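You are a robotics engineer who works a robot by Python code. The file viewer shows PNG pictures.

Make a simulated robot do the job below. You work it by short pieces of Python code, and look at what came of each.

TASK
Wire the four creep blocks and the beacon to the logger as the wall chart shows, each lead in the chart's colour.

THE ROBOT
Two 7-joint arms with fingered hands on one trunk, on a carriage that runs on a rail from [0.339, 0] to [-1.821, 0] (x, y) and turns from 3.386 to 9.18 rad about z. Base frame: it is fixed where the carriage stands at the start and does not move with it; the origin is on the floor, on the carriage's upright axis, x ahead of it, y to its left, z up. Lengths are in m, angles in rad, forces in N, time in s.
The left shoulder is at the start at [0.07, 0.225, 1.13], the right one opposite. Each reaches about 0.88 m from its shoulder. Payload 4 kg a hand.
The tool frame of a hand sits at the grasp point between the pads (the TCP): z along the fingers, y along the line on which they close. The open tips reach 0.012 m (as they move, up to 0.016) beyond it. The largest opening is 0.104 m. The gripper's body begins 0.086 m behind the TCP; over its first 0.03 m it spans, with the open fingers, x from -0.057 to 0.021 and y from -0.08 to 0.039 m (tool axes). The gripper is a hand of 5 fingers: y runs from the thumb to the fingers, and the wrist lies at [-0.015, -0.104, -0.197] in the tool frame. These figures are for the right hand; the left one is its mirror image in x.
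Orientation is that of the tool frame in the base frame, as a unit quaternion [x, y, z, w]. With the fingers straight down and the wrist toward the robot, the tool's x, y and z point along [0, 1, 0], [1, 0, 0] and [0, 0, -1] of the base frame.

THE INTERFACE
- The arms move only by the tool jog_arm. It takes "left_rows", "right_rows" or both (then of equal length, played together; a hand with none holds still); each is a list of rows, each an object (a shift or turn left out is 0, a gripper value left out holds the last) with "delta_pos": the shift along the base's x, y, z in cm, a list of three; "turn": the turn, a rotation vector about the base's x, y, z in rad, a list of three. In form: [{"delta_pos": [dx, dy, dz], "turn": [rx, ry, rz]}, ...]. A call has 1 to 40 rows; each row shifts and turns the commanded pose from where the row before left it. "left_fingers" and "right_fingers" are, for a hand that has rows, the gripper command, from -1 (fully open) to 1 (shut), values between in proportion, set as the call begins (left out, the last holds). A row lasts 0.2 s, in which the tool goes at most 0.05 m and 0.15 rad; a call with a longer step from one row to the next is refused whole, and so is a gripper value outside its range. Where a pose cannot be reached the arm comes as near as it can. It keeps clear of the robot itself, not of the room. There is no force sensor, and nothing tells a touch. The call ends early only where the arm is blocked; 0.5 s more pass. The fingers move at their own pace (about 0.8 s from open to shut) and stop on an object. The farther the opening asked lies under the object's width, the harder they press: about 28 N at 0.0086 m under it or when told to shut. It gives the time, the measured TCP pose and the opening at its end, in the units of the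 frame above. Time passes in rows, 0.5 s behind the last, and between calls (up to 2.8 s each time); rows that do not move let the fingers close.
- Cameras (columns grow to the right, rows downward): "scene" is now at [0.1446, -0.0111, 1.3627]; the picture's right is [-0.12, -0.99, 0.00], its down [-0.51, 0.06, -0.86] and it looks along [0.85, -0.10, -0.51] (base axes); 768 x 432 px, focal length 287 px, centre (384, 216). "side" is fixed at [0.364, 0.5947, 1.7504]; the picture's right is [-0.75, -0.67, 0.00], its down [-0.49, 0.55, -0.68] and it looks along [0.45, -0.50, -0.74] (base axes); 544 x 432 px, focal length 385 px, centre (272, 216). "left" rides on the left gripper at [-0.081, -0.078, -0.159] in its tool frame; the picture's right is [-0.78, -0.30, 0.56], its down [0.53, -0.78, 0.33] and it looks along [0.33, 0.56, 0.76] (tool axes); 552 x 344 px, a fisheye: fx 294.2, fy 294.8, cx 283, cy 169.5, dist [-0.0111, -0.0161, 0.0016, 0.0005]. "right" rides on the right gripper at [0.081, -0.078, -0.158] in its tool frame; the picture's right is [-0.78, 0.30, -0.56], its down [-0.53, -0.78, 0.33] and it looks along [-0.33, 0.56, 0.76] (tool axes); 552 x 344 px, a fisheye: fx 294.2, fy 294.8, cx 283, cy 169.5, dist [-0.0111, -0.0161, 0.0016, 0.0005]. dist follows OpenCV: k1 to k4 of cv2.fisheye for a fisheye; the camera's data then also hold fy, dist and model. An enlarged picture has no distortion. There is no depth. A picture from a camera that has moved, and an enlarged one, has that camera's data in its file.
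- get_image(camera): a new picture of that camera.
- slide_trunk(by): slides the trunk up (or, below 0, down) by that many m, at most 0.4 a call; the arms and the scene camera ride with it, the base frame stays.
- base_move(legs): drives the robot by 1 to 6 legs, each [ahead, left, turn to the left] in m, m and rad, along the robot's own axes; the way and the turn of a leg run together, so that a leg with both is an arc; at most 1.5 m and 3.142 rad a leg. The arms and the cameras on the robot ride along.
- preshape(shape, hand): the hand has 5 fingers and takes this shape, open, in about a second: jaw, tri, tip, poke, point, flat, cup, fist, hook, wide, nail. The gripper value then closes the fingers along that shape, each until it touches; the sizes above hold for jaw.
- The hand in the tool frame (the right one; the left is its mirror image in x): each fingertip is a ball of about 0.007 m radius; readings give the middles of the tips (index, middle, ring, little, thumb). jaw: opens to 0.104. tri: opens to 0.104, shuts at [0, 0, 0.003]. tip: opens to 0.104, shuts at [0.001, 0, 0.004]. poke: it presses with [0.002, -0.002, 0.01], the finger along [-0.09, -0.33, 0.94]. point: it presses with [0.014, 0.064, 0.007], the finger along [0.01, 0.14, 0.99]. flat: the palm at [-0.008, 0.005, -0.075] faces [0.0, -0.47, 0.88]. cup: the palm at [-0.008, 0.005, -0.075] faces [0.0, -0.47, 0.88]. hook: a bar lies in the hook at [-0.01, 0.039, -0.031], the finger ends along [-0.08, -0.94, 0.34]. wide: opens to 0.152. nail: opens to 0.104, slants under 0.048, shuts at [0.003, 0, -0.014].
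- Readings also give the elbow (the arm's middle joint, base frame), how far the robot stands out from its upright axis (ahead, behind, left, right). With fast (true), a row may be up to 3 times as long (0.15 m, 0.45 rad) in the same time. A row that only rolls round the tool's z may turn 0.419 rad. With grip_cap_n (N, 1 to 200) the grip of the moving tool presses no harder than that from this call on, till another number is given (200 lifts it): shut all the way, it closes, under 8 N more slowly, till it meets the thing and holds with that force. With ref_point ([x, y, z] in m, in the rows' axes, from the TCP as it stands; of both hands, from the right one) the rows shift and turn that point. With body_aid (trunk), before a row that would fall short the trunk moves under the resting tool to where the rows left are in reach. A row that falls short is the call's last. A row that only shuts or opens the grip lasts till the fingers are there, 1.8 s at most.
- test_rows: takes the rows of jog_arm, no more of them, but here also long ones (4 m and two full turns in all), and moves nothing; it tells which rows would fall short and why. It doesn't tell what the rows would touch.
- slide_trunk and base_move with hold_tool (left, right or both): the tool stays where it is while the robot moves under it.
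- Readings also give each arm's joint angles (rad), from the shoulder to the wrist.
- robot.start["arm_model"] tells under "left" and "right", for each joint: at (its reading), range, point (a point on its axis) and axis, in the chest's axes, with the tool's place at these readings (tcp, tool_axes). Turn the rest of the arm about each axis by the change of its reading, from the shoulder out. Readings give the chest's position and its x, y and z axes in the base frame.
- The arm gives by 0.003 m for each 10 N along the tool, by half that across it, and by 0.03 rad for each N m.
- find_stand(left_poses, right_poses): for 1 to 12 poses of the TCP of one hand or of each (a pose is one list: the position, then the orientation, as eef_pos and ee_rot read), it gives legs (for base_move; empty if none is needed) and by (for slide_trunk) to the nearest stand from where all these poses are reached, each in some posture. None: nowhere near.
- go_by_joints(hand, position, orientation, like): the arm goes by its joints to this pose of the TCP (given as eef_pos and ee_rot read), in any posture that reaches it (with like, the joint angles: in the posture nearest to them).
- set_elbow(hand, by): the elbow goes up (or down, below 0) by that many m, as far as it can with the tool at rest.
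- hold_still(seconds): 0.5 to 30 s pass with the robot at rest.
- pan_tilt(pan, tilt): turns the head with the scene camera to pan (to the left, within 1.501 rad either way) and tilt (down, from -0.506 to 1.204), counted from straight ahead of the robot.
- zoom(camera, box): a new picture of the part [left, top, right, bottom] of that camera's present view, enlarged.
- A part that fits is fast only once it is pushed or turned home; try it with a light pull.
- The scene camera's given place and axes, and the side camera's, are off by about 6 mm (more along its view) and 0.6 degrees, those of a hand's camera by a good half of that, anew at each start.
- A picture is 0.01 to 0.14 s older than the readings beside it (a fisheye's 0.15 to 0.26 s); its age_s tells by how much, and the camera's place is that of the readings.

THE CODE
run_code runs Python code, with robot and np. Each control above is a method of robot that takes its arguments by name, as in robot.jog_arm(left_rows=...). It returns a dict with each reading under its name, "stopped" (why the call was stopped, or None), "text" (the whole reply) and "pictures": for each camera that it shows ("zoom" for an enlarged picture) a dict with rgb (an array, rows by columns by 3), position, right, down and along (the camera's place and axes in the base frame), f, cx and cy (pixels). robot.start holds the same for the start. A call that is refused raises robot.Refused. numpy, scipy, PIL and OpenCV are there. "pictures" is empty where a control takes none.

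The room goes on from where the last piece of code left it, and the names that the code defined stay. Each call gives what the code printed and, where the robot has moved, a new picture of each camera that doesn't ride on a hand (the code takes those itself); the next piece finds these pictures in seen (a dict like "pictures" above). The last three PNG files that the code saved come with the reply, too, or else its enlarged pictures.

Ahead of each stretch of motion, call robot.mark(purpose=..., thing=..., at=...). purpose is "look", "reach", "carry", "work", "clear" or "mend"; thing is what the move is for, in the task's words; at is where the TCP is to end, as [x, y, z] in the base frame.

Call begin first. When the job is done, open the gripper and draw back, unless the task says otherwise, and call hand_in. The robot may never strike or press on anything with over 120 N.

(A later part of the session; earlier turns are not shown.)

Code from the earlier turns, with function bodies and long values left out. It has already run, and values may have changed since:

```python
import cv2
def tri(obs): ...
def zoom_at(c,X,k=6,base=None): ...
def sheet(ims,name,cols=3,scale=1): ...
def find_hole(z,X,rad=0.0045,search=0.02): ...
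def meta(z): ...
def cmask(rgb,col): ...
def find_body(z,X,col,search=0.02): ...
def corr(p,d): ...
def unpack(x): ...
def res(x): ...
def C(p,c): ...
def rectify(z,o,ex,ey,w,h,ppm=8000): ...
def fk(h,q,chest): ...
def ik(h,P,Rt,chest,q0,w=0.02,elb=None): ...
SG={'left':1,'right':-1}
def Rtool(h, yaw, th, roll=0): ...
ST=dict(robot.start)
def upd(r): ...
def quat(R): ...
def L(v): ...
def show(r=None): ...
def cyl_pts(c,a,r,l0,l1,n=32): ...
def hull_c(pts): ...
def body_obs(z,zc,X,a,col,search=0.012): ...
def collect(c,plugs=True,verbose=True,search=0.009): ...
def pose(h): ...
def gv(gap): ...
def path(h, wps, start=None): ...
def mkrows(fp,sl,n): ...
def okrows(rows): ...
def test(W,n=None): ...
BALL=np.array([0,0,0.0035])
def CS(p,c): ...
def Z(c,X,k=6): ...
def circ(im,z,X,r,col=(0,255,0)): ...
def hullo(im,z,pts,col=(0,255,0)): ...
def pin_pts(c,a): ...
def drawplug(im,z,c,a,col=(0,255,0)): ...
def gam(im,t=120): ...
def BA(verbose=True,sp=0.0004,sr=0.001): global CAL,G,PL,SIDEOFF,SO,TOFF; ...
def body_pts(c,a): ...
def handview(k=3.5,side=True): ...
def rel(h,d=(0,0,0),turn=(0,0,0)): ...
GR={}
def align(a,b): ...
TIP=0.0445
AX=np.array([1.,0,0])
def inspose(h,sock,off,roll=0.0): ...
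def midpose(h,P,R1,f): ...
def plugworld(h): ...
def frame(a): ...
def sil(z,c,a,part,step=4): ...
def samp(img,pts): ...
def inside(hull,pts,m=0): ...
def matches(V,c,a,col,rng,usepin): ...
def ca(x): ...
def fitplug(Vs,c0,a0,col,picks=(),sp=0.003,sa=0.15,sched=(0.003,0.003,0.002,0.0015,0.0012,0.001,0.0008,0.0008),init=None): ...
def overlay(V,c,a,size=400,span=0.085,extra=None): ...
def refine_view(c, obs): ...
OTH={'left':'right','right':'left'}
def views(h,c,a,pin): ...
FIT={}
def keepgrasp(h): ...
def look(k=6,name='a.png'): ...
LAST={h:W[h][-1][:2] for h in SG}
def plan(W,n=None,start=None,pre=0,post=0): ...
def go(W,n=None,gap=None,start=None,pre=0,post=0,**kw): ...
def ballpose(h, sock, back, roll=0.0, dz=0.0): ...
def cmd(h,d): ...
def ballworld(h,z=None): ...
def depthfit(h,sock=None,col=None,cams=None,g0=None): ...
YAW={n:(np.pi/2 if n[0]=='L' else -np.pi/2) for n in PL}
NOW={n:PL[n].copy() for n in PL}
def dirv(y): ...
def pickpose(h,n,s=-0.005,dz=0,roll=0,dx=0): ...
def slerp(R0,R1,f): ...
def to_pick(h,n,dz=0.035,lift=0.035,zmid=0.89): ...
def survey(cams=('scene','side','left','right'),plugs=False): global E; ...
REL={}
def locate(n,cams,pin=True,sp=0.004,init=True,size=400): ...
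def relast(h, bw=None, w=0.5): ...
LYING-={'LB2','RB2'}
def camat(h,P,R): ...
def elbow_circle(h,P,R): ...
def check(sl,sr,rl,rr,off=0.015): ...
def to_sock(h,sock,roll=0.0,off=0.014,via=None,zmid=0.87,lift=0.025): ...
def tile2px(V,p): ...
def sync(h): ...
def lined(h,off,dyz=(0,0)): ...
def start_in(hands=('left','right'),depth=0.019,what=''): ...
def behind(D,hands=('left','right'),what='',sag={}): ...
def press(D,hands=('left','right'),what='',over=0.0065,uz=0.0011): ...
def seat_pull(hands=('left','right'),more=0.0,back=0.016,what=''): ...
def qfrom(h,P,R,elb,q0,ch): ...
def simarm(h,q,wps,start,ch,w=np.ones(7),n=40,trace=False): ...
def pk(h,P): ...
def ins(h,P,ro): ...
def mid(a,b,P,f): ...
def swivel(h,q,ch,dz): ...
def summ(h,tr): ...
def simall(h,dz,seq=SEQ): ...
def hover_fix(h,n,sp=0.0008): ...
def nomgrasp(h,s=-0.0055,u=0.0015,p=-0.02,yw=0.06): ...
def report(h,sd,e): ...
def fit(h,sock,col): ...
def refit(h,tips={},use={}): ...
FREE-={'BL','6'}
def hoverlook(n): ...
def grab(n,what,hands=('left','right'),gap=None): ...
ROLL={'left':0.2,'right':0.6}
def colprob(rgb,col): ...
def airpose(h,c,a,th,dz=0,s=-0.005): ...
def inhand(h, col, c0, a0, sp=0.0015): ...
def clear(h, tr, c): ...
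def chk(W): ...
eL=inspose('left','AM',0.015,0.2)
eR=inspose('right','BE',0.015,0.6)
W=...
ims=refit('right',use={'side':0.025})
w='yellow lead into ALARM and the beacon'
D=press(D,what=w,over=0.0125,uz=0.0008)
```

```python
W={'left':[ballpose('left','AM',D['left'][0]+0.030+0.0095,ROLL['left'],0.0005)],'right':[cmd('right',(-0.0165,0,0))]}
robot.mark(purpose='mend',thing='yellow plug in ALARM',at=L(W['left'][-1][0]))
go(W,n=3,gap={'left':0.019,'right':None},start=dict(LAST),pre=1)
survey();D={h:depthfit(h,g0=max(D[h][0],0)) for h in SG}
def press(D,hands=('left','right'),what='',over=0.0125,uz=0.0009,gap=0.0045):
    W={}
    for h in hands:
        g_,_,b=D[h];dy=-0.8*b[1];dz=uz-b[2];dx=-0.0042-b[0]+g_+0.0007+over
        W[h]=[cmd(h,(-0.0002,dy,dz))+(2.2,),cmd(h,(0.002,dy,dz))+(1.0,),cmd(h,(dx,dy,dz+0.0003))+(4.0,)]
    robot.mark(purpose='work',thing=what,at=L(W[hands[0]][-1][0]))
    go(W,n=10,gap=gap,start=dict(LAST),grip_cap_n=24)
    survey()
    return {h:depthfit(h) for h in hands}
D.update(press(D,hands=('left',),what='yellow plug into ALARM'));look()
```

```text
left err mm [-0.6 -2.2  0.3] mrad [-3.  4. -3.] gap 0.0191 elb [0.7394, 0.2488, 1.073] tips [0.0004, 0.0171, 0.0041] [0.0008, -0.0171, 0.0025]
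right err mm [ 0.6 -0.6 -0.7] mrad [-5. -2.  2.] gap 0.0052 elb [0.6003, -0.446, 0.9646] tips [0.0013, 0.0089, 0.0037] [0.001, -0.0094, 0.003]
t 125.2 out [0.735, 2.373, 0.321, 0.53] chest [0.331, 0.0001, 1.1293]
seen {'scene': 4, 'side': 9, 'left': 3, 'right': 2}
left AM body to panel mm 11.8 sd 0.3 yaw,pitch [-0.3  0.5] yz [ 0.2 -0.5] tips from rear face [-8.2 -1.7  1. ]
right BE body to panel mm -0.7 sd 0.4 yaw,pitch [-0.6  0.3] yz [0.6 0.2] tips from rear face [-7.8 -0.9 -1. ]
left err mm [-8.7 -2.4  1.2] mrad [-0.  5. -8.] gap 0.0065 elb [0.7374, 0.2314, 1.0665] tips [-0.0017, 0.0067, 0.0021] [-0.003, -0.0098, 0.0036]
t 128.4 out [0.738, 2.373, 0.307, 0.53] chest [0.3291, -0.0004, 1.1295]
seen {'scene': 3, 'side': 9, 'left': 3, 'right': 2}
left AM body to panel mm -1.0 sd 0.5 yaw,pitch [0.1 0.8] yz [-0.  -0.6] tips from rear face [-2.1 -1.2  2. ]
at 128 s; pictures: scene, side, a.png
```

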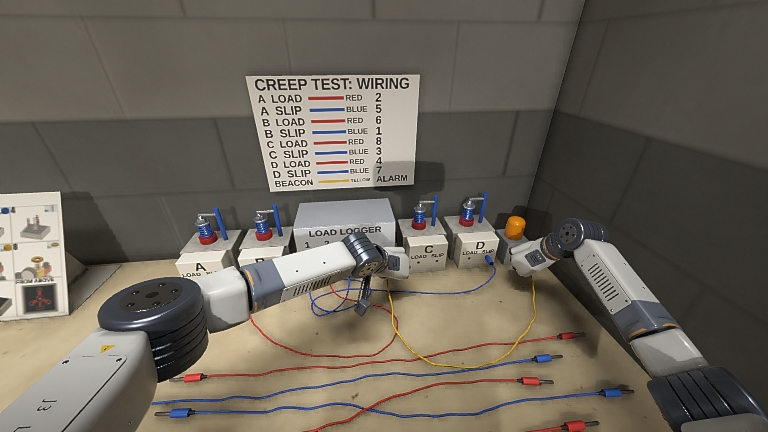

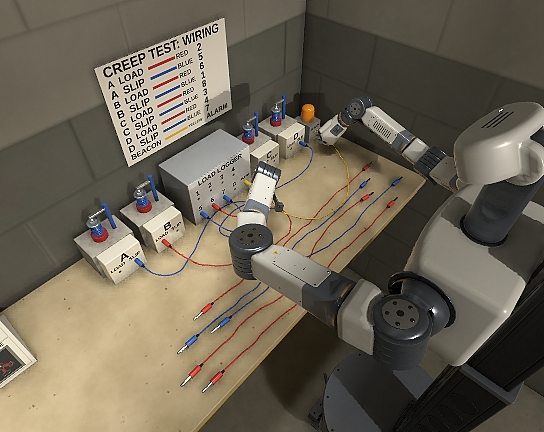

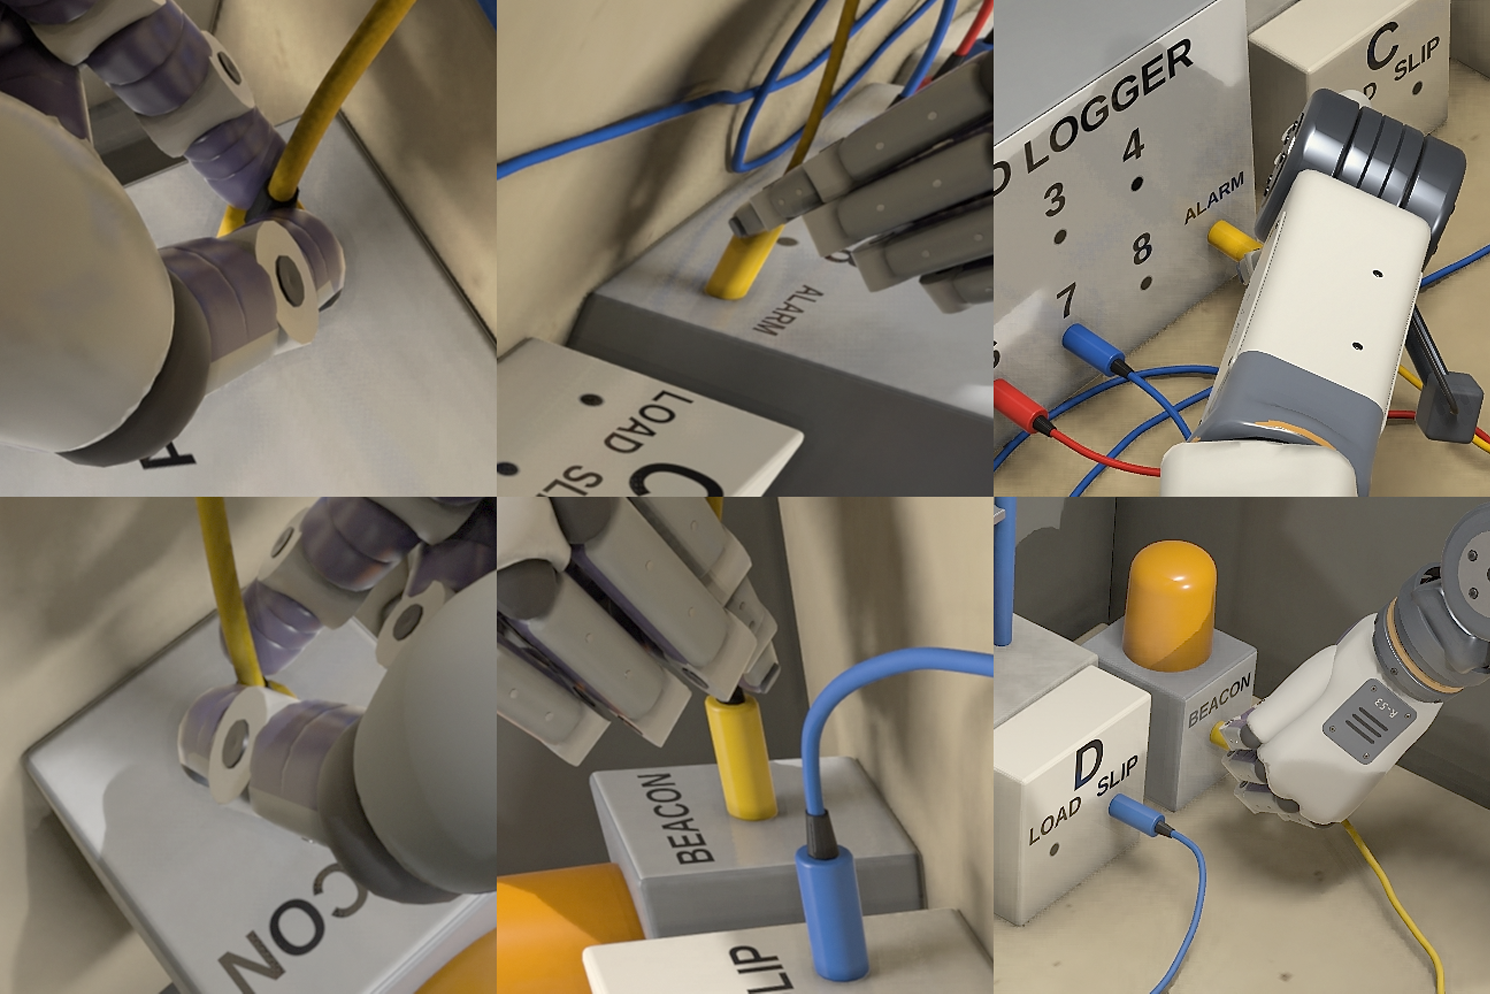

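```python
D=seat_pull(hands=('left',),back=0.0165,what='light pull on the yellow plug in ALARM');FREE-={'AM','BE'}
ims=locate('LR2',['scene','side'])+locate('RR2',['scene','side'])
sheet(ims,'a.png',4)
P,R=LAST['right'];e=pickpose('right','RR2',dz=0.035)
wr=[(P+[-0.01,0.005,0.035],R,0.7),(np.array([0.975,-0.465,0.895]),slerp(R,e[1],0.55)),e]
W={'left':to_pick('left','LR2'),'right':wr};print(chk(W))
def preview(h,w1,n,sock,ro,via=None,dz=0):
    keep=dict(LAST);g0=GR[h];GR[h]=nomgrasp(h);c=np.array(ST['chest position']);w1=w1+[pickpose(h,n)];q,t=simarm(h,ST[h+'_joint angles'],w1,LAST[h],c,trace=True)
    if dz: q=swivel(h,q,c,dz)
    LAST[h]=w1[-1][:2];w2=to_sock(h,sock,ro,via=via)+[ballpose(h,sock,0.035,ro)];q,t2=simarm(h,q,w2,LAST[h],c,trace=True)
    print(h,n,sock,summ(h,t2),'end elb',t2[-1,:3],'clear %.3f %.3f'%(clear(h,t,c),clear(h,t2,c)));LAST.update(keep);GR[h]=g0
preview('right',wr,'RR2','CL',0.0);preview('left',W['left'],'LR2','8',0.2)
```

```text
left err mm [-1.3  0.8 -1.4] mrad [ 4. -3. -3.] gap 0.0031 elb [0.7368, 0.2427, 1.0727] tips [-0.0012, 0.0086, 0.0038] [0.0005, -0.0091, 0.0032]
t 129.4 out [0.735, 2.373, 0.317, 0.53] chest [0.3318, -0.001, 1.1324]
seen {'scene': 3, 'side': 9, 'left': 3, 'right': 1}
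left AM body to panel mm -0.7 sd 0.4 yaw,pitch [-0.1  0.5] yz [ 0.2 -0.5] tips from rear face [-8.2  1.2 -0.5]
LR2 at [0.8382 0.3185 0.808 ] moved mm [-0.6  0.1 -0.1] yaw 89.0 shifts [ 0.3 -0.1 -0.1  0.4]
RR2 at [ 0.8338 -0.4711  0.8081] moved mm [-1.6  3.3  0.2] yaw -90.1 shifts [ 0.1 -0.1 -0.2  0.2]
left elb |y|max 0.475 zmin 1.049 x@ 0.62 q4max 2.11 q3 -1.68 q5 0.30..1.04 q7 -0.63..0.90 q6 -1.83..end -1.83 end elb [0.616  0.4753 1.049 ] bench clearance 0.141
right elb |y|max 0.458 zmin 0.833 x@ 0.46 q4max 2.07 q3 -0.33 q5 -0.21..1.01 q7 -2.15..-0.28 q6 -1.48..end -1.48 end elb [ 0.4561 -0.378   0.8326] bench clearance 0.044
True
right RR2 CL elb |y|max 0.436 zmin 0.828 x@ 0.44 q4max 2.14 q3 -0.44 q5 -0.24..1.20 q7 -1.64..-0.24 q6 -1.45..end -1.01 end elb [ 0.6189 -0.3686  0.9121] clear 0.039 0.029
left LR2 8 elb |y|max 0.480 zmin 1.038 x@ 0.62 q4max 2.17 q3 -1.83 q5 0.26..1.12 q7 -0.61..0.94 q6 -1.83..end -0.51 end elb [0.7361 0.2788 1.0973] clear 0.106 0.113
at 129 s; pictures: scene, side, a.png
```

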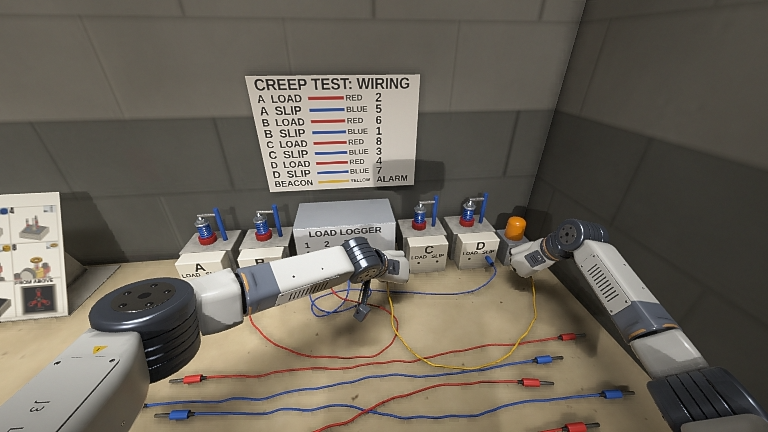

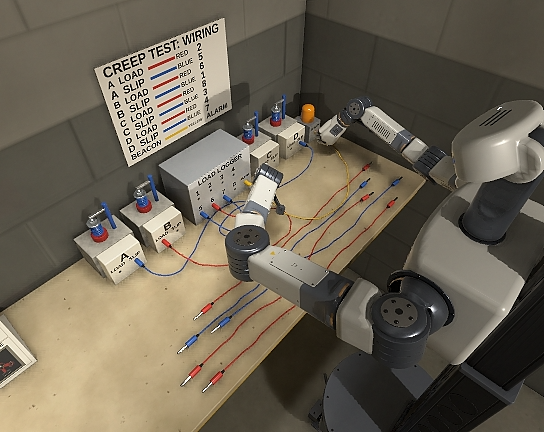

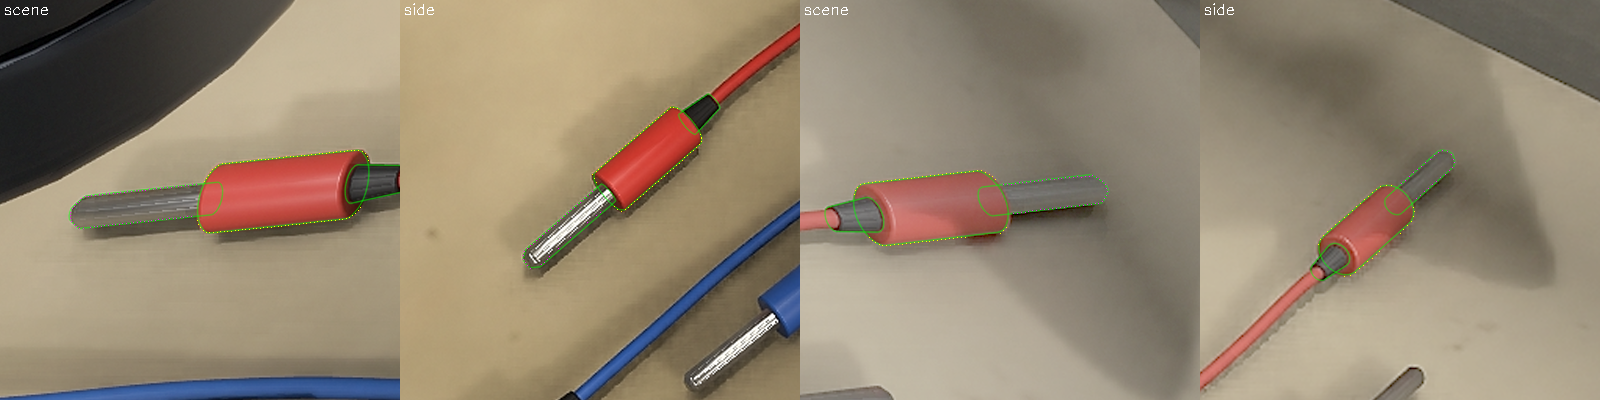

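```python
robot.mark(purpose='reach',thing='plugs of the second red lead',at=L(W['left'][-1][0]))
go(W,n=16,gap=0.022,start=dict(LAST),pre=1)
survey()
def down(n,what,hands=('left','right')):
    N={h:('L' if h=='left' else 'R')+n for h in hands};ims=[]
    for h in hands:
        c0=NOW[N[h]].copy();ims.append(hover_fix(h,N[h]))
        d=REL[h]-LAST[h][0]-LAST[h][1]@BALL
        if np.linalg.norm(NOW[N[h]]-c0)>0.002 or np.linalg.norm(d)>0.005: print('NOT AS EXPECTED');sheet(ims,'a.png',2);return False
    for h in hands: relast(h,REL[h],0.9)
    W={h:[pickpose(h,N[h],dz=-0.0025)] for h in hands}
    robot.mark(purpose='reach',thing=what,at=L(W[hands[0]][-1][0]))
    go(W,n=4,start=dict(LAST))
    global BH;BH={}
    for h in hands: BH[h],im=inhand(h,n[0],NOW[N[h]],dirv(YAW[N[h]]));ims.append(cv2.resize(im,(400,400)))
    sheet(ims,'a.png',4);return True
ok=down('R2','plugs of the second red lead')
```

```text
left err mm [-0.9 -0.9 -0.7] mrad [ 0.  0. -1.] gap 0.0215 elb [0.6179, 0.4751, 1.0435] tips [-0.0004, 0.0178, 0.004] [0.0, -0.0195, 0.003]
right err mm [-0.6 -0.9  0.7] mrad [-1. -2.  1.] gap 0.0188 elb [0.459, -0.3753, 0.8271] tips [0.0006, 0.018, 0.004] [-0.0015, -0.018, 0.0025]
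t 134.1 out [0.549, 2.373, 0.543, 0.476] chest [0.3308, -0.0004, 1.1288]
seen {'scene': 10, 'side': 10, 'left': 1, 'right': 0}
LR2 moved [ 0.2 -0.5  0. ] yaw 89.4 shift [ 1.  -1.2] tips-cmd [-1.2 -0.4 -0.4] n 101
RR2 moved [-0.8  0.  -0. ] yaw -90.0 shift [-1.1  1.4] tips-cmd [-0.4 -1.8  1.2] n 101
left err mm [ 0.8 -0.5  3.1] mrad [ 4. -5.  4.] gap 0.0221 elb [0.6208, 0.4681, 1.0353] tips [-0.0004, 0.0178, 0.004] [0.0011, -0.0186, 0.0021]
right err mm [-0.4  1.   2.6] mrad [-0. -4.  1.] gap 0.0197 elb [0.4396, -0.3675, 0.8237] tips [0.0006, 0.018, 0.004] [-0.0015, -0.018, 0.0025]
t 135.2 out [0.549, 2.373, 0.536, 0.475] chest [0.3304, -0.0015, 1.1301]
left tips from plug middle [-5.1 -0.6  0.6] n 43
right tips from plug middle [-4.4 -0.6  0.6] n 39
at 135 s; pictures: scene, side, a.png
```

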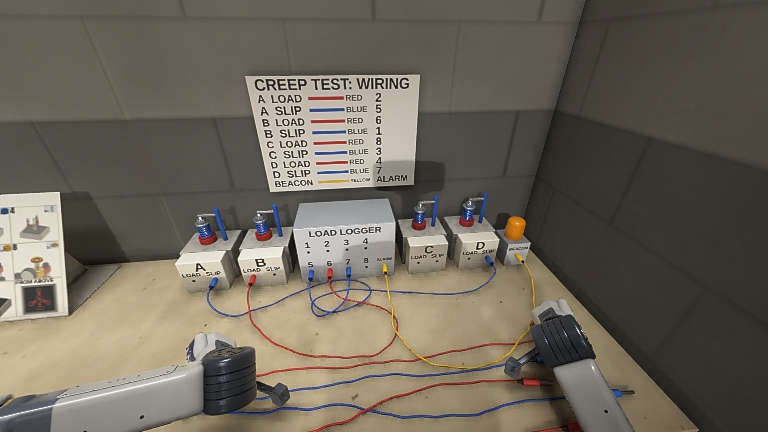

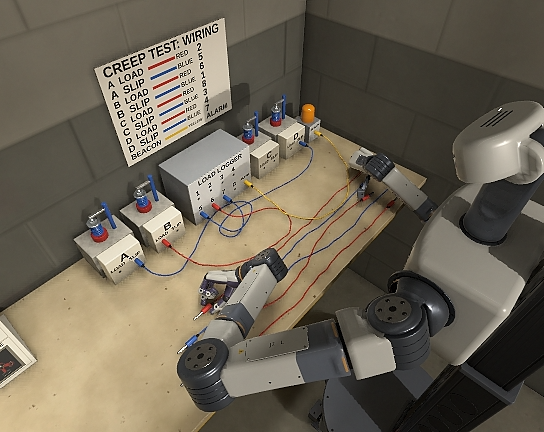

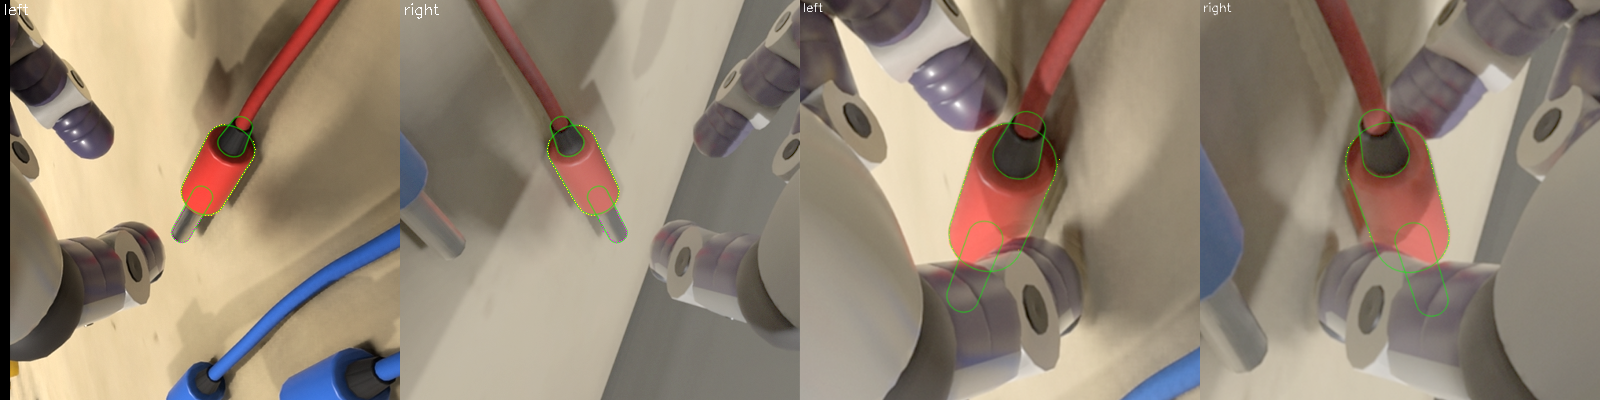

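```python
def close(n,hands=('left','right')):
    go({h:[LAST[h]] for h in hands},n=1,gap=0.0,start=dict(LAST),grip_cap_n=16);good=True;ims=[]
    for h in hands:
        N=('L' if h=='left' else 'R')+n;LYING.discard(N);GR[h]=nomgrasp(h,yw=0.03)
        b,im=inhand(h,n[0],NOW[N],dirv(YAW[N]));ims.append(im);good&=b[2]<2.6e-3
    if not good: sheet(ims,'a.png',2)
    return good
if close('R2'):
    ROLL={'left':0.2,'right':0.0}
    W={'left':to_sock('left','8',0.2,via=[([0.88,0.17,0.885],0.35),([0.975,-0.02,0.88],0.9)]),'right':to_sock('right','CL',0.0,via=[([0.92,-0.33,0.88],0.5)])}
    if chk(W):
        robot.mark(purpose='carry',thing='second red lead to logger 8 and C LOAD',at=L(W['left'][-1][0]))
        go(W,n=20,start=dict(LAST),pre=1)
        survey()
        sheet(fit('left','8','R')+fit('right','CL','R'),'a.png',4)
```

```text
left err mm [ 1.3 -1.8  2.6] mrad [  4. -10.   2.] gap 0.008 elb [0.6208, 0.4681, 1.0353] tips [0.0006, 0.0159, 0.0053] [0.0014, -0.0118, 0.0029]
right err mm [-0.9 -0.1  3. ] mrad [ -4. -10.   2.] gap 0.0049 elb [0.4396, -0.3675, 0.8237] tips [-0.0001, 0.014, 0.005] [0.0002, -0.0115, 0.0034]
t 135.9 out [0.548, 2.373, 0.536, 0.475] chest [0.3309, -0.0015, 1.1299]
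left tips from plug middle [-5.   0.6  1.1] n 39
right tips from plug middle [-4.6 -1.   0.9] n 34
left elb |y|max 0.473 zmin 1.036 x@ 0.62 q4max 2.16 q3 -1.76 q5 0.26..1.07 q7 -0.59..0.95 q6 -1.83..end -0.58 end elb [0.7305 0.2985 1.0883] bench clearance 0.110
right elb |y|max 0.414 zmin 0.824 x@ 0.44 q4max 2.14 q3 -0.39 q5 -0.25..1.16 q7 -1.61..-0.25 q6 -1.45..end -1.08 end elb [ 0.6019 -0.3764  0.8994] bench clearance 0.023
left err mm [ 1.7 -0.2 -1.3] mrad [-1. -1. -5.] gap 0.0049 elb [0.7352, 0.2978, 1.0898] tips [-0.0026, 0.0128, 0.0052] [0.0023, -0.0103, 0.0027]
right err mm [-0.3  1.6  0.6] mrad [-3.  1. -3.] gap 0.0072 elb [0.6038, -0.3744, 0.9011] tips [0.0013, 0.0123, 0.0046] [0.0004, -0.0119, 0.0033]
t 140.6 out [0.71, 2.373, 0.375, 0.449] chest [0.3301, -0.0001, 1.1294]
seen {'scene': 2, 'side': 10, 'left': 2, 'right': 3}
left 8 tip-socket mm [-13.3   3.6  -5.2] sd [0.5 0.6 0.4] yaw,pitch deg [ 6.  -1.2] shifts [ 0.2 -0.   0.1  0.1  0.   0.   0.   0. ] q6 -0.574
right CL tip-socket mm [-14.7   2.6  -1.7] sd [0.5 1.  0.6] yaw,pitch deg [ 1.  -1.6] shifts [ 0.1  0.   0.1 -0.   0.   0.   0.   0. ] q6 -1.079
at 141 s; pictures: scene, side, a.png
```

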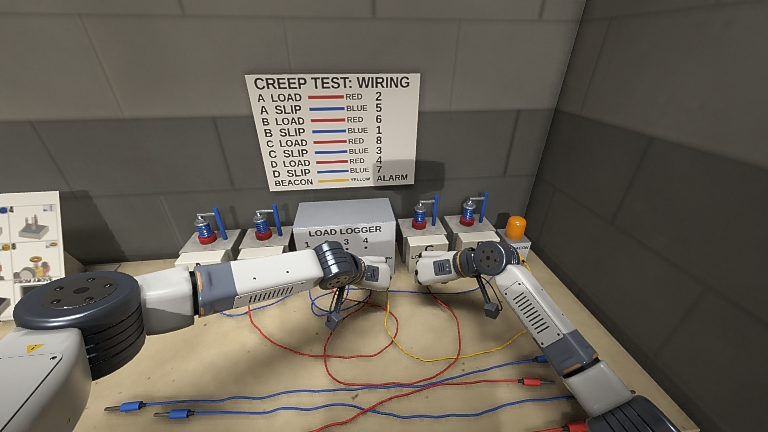

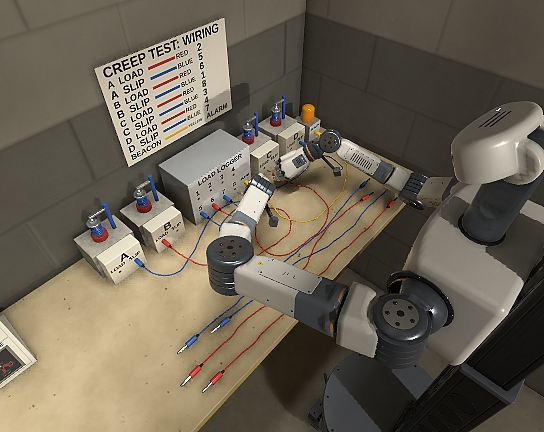

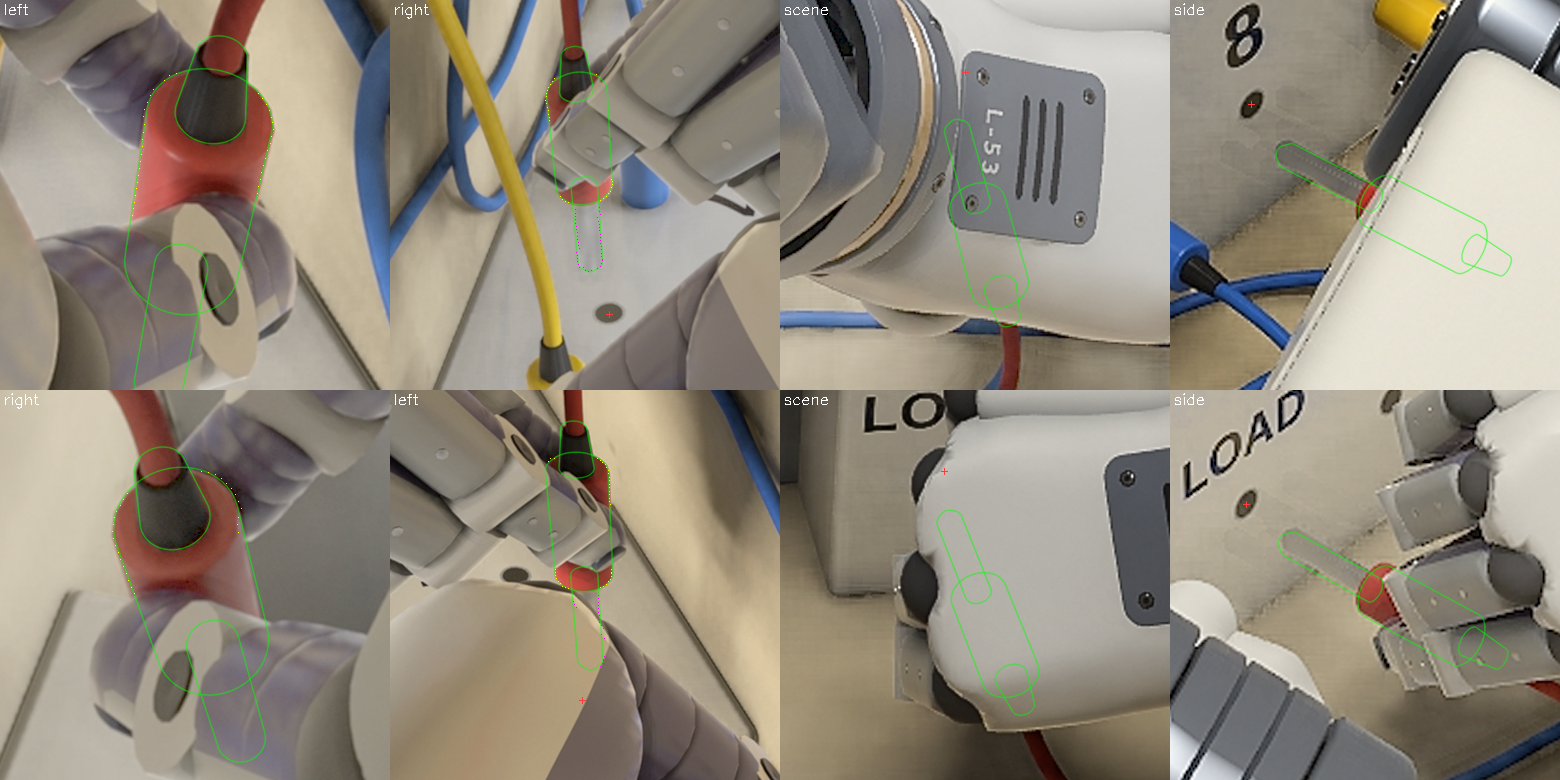

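```python
for V in FIT['right'][2]:
    if V['cam']=='side': V['body']=True
sheet(refit('left',use={'side':0.022})+refit('right',use={'side':0.017,'left':0.05}),'a.png',4)
```

```text
left 8 tip-socket mm [-13.1   3.4  -5. ] sd [0.4 0.4 0.4] yaw,pitch deg [ 5.8 -1. ] shifts [ 0.3 -0.1  0.  -0.1 -0.   0.  -0.1 -0.2] q6 -0.574
right CL tip-socket mm [-14.4   1.3  -1.6] sd [0.4 0.7 0.6] yaw,pitch deg [-0.4 -1.5] shifts [ 0.  -0.1  0.2 -0.1 -0.  -0.  -0.  -0.2] q6 -1.079
at 141 s; pictures: a.png
```

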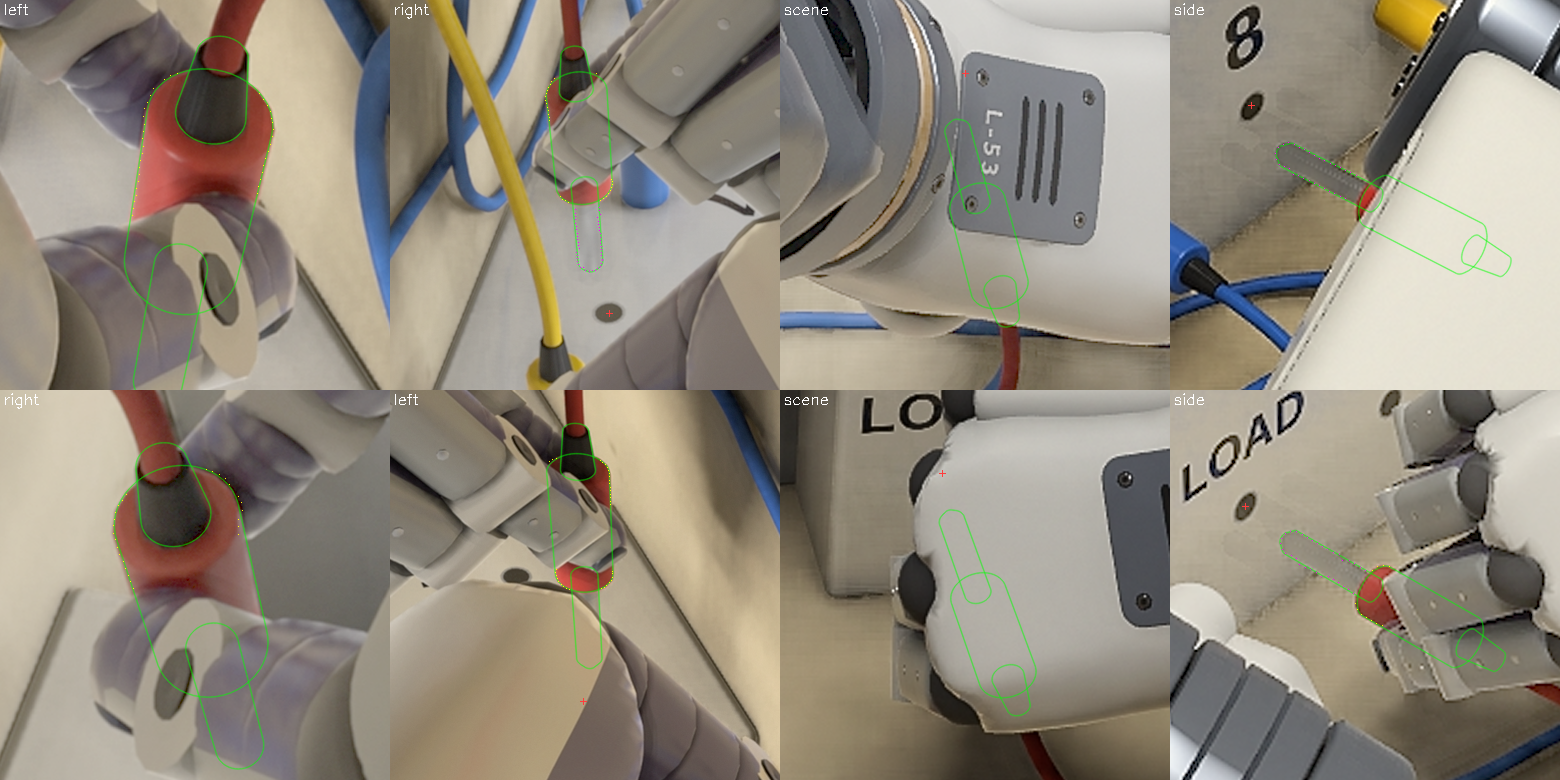

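```python
_df=depthfit
def depthfit(h,sock=None,col=None,cams=None,g0=None): return _df(h,sock,col,cams or [h,OTH[h],'side'],g0)
def behind(D,hands=('left','right'),what=''):
    W={h:[ballpose(h,FIT[h][3],D[h][0]+0.030+0.0095,ROLL[h],0.0003)] for h in hands}
    robot.mark(purpose='work',thing=what,at=L(W[hands[0]][-1][0]))
    go(W,n=3,gap=0.019,start=dict(LAST),pre=2)
    survey()
    return {h:depthfit(h,g0=max(D[h][0],0)) for h in hands}
w='second red lead into logger 8 and C LOAD'
D=start_in(depth=0.015,what=w)
if max(D[h][0] for h in SG)<0.021: D=behind(D,what=w)
look()
```

```text
left err mm [-1.4  0.1  1.6] mrad [-4. -3.  3.] gap 0.0 elb [0.7366, 0.2935, 1.0855] tips [-0.0009, 0.0065, 0.0052] [0.0027, -0.0057, 0.003]
right err mm [-2.2 -0.   0.3] mrad [-3. -2. -1.] gap 0.008 elb [0.6196, -0.3647, 0.9117] tips [0.0013, 0.0123, 0.0046] [0.0017, -0.0114, 0.0014]
t 143.3 out [0.738, 2.373, 0.369, 0.435] chest [0.3298, -0.0001, 1.1293]
seen {'scene': 0, 'side': 6, 'left': 2, 'right': 3}
left 8 body to panel mm -0.0 sd 4.0 yaw,pitch [0. 0.] yz [0. 0.] tips from rear face [-4.7  1.6  5.5]
right CL body to panel mm 16.1 sd 0.5 yaw,pitch [0.1 1.3] yz [ 0.  -0.5] tips from rear face [11.8 -0.4  1.8]
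left err mm [-1.   0.1  0.9] mrad [-2. -0. -1.] gap 0.02 elb [0.739, 0.2866, 1.0888] tips [-0.0004, 0.016, 0.004] [-0.0011, -0.0172, 0.0032]
right err mm [-0.9 -0.7 -1. ] mrad [-4.  2. -2.] gap 0.0207 elb [0.6027, -0.3731, 0.8994] tips [-0.001, 0.0169, 0.0039] [0.0009, -0.017, 0.0023]
t 145.4 out [0.731, 2.373, 0.363, 0.446] chest [0.3302, -0.0001, 1.1293]
seen {'scene': 1, 'side': 8, 'left': 2, 'right': 3}
left 8 body to panel mm -0.0 sd 4.0 yaw,pitch [0. 0.] yz [0. 0.] tips from rear face [-10.   -0.3   1.1]
right CL body to panel mm 15.2 sd 0.5 yaw,pitch [0.2 1.2] yz [-0.2 -0.6] tips from rear face [-8.2 -0.1  0.3]
at 145 s; pictures: scene, side, a.png
```

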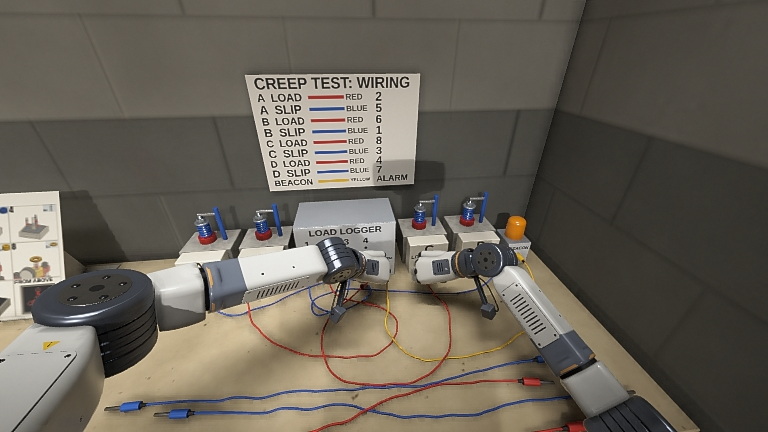

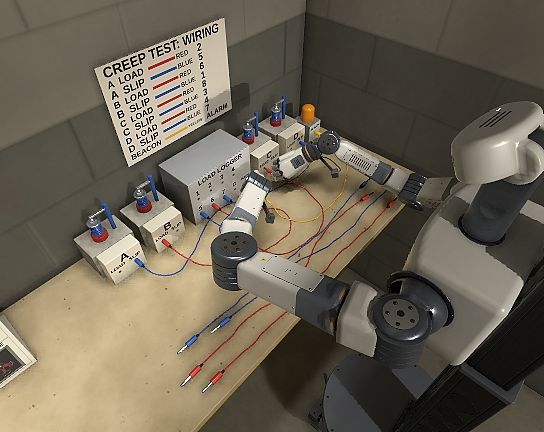

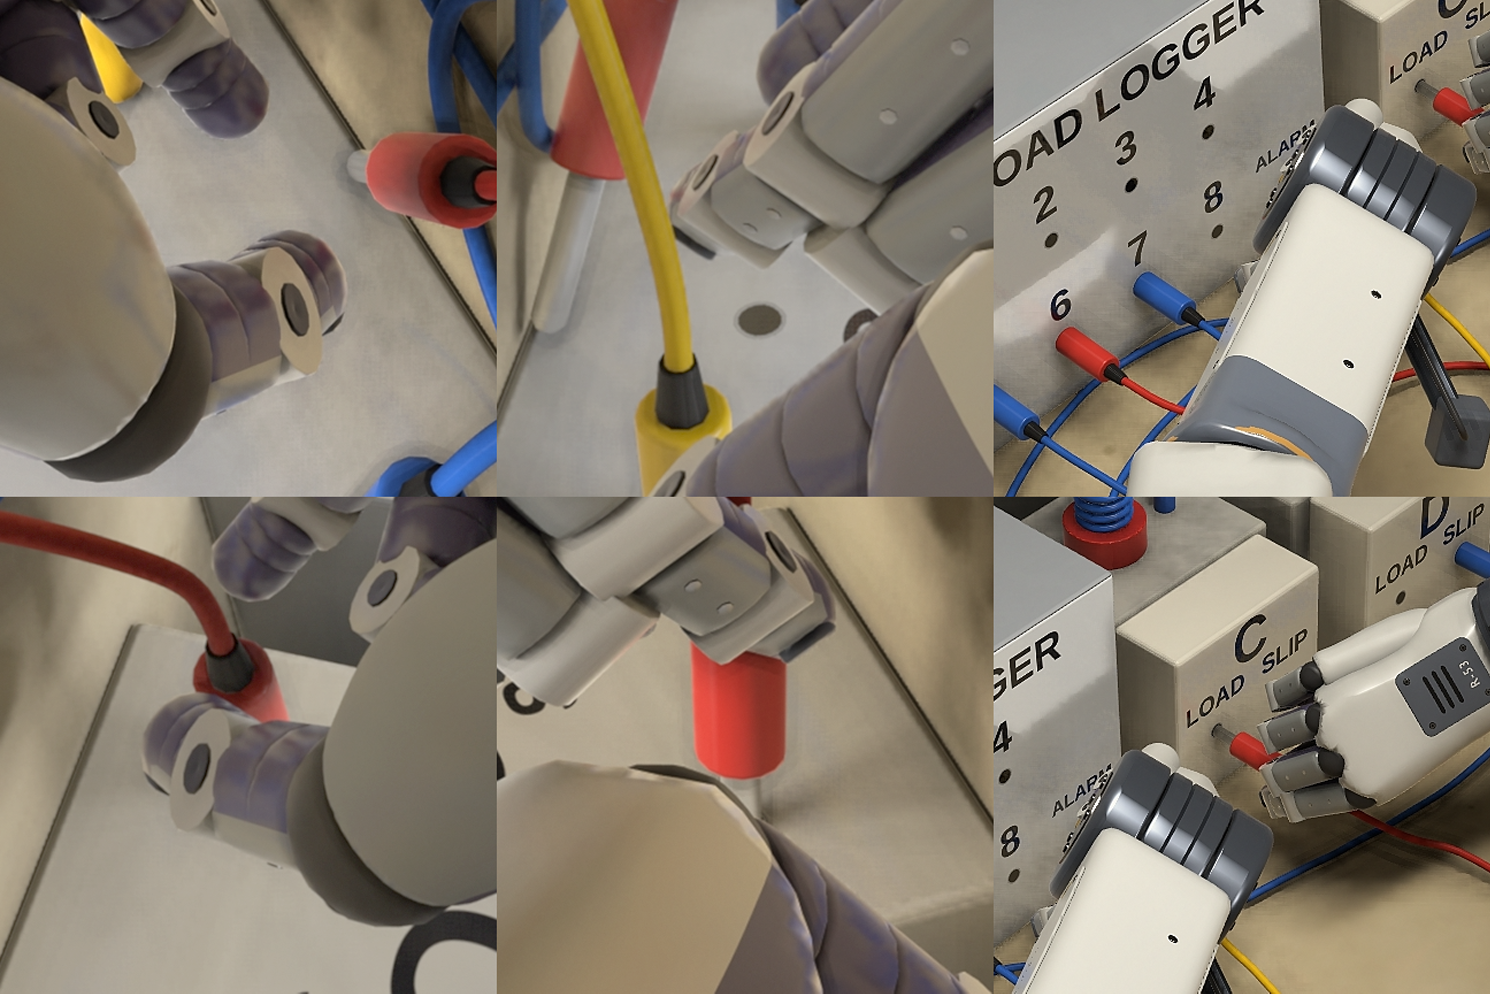

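```python
lf=corr(Z('left',[1.05,-0.05,0.812],2.2),refine_view('left',E['left']));rt=corr(Z('right',[1.05,-0.05,0.812],3),refine_view('right',E['right']))
def blob(z,X,col):
    f=find_body(z,X,col,0.03);yy,xx=np.nonzero(f[3]);return hull_c(np.stack([xx+.5,yy+.5],1))[0]
c0,er=tri([(lf,blob(lf,[1.045,-0.05,0.812],'R')),(rt,blob(rt,[1.045,-0.05,0.812],'R'))]);print(c0,er)
Vs=[dict(cam='left',z=lf,pin=0.017),dict(cam='right',z=rt,pin=0.017)]
c,a,sd,sa,e=fitplug(Vs,c0,AX,'R',sa=0.3,sched=(0.004,0.004,0.003,0.003,0.002,0.0015,0.0012,0.001,0.0008,0.0008));print(c,a,sd,np.degrees([np.arctan2(a[1],a[0]),np.arcsin(a[2])]),c+a*TIP);DC,DA=c,a
sheet([overlay(V,c,a,600,0.13) for V in Vs],'b.png',2)
D.update(press(D,hands=('right',),what='second red lead into C LOAD'))
sheet(D['right'][1],'a.png',3)
```

```text
[ 1.0599 -0.0331  0.8078] [0.0015 0.0015]
[ 1.0563 -0.038   0.8085] [0.9818 0.1487 0.118 ] [0.0009 0.0006 0.0005] [8.6106 6.7752] [ 1.1    -0.0314  0.8138]
right err mm [-9.3  1.7  0.5] mrad [ 0. 10.  4.] gap 0.0039 elb [0.6218, -0.3599, 0.9124] tips [0.0022, 0.0075, 0.004] [0.0031, -0.0106, 0.0041]
t 148.7 out [0.739, 2.373, 0.363, 0.43] chest [0.3288, -0.0004, 1.1305]
seen {'scene': 1, 'side': 7, 'left': 2, 'right': 3}
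right CL body to panel mm -0.9 sd 0.8 yaw,pitch [0.1 0.5] yz [-0.2 -0.5] tips from rear face [-0.6  1.8  2.3]
at 149 s; pictures: scene, side, b.png, a.png
```

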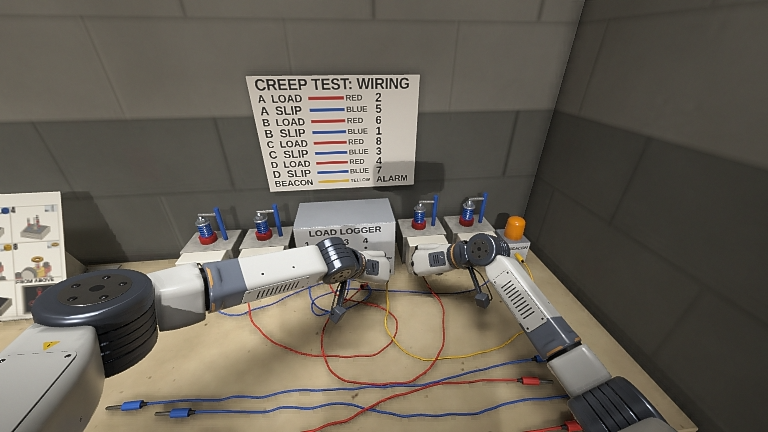

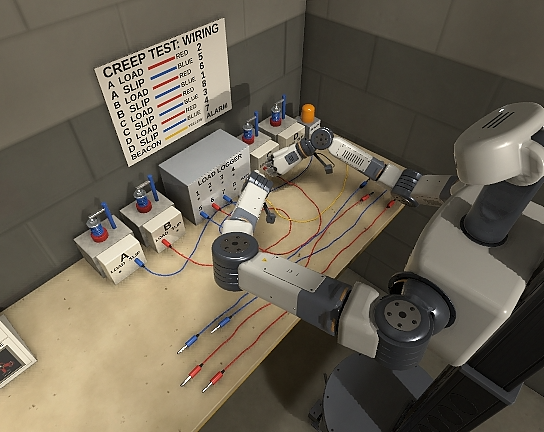

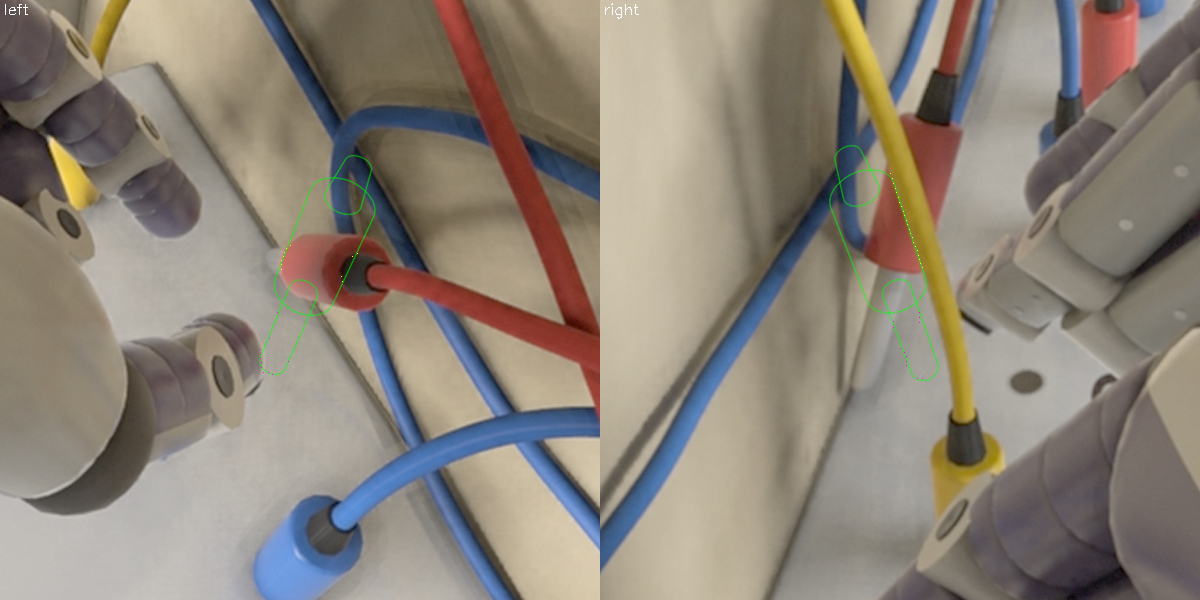

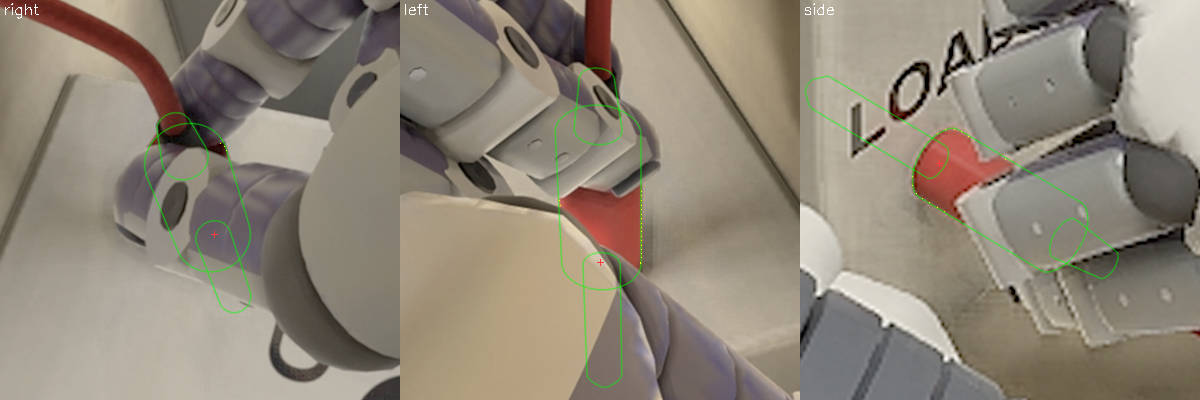

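```python
tl,tr_=Vs
t=tri([(tl['z0'],tile2px(tl,(274,259))),(tr_['z0'],tile2px(tr_,(263,383)))]);b=tri([(tl['z0'],tile2px(tl,(372,276))),(tr_['z0'],tile2px(tr_,(345,73)))]);print(t,b,np.linalg.norm(t[0]-b[0]))
a0=(t[0]-b[0])/np.linalg.norm(t[0]-b[0]);c0=b[0]+a0*0.025
Vs=[dict(cam='left',z=tl['z0'],pin=None),dict(cam='right',z=tr_['z0'],pin=0.017)]
c,a,sd,sa,e=fitplug(Vs,c0,a0,'R',sa=0.1,sched=(0.002,0.0015,0.0012,0.001,0.0008,0.0008),init=(c0,a0));print(c,a,sd,np.degrees([np.arctan2(a[1],a[0]),np.arcsin(a[2])]),c+a*TIP);DC,DA=c,a
ims=[overlay(V,c,a,600,0.13) for V in Vs]
D.update(seat_pull(hands=('right',),back=0.0165,what='light pull on the red plug in C LOAD'));FREE-={'CL'}
sheet(ims+[gam(Z('scene',DC,6)['rgb'])[:,84:684]],'a.png',3,0.85)
```

```text
(array([ 1.0852, -0.0506,  0.805 ]), array([0.0001, 0.0001])) (array([ 1.0272, -0.0196,  0.8201]), array([0.0002, 0.0002])) 0.06754853504512648
[ 1.049  -0.0301  0.8138] [ 0.8721 -0.4381 -0.2182] [0.0006 0.0007 0.0005] [-26.6717 -12.6023] [ 1.0878 -0.0496  0.8041]
right err mm [-0.3  0.1 -0.6] mrad [-2. -1. -1.] gap 0.0021 elb [0.6163, -0.3657, 0.9051] tips [0.0016, 0.0083, 0.0041] [-0.0001, -0.0104, 0.0025]
t 149.7 out [0.733, 2.373, 0.363, 0.438] chest [0.3313, 0.0002, 1.1295]
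seen {'scene': 1, 'side': 7, 'left': 2, 'right': 3}
right CL body to panel mm -0.7 sd 0.7 yaw,pitch [0.  0.5] yz [-0.2 -0.2] tips from rear face [-7.1  0.3 -0.1]
at 150 s; pictures: scene, side, a.png
```

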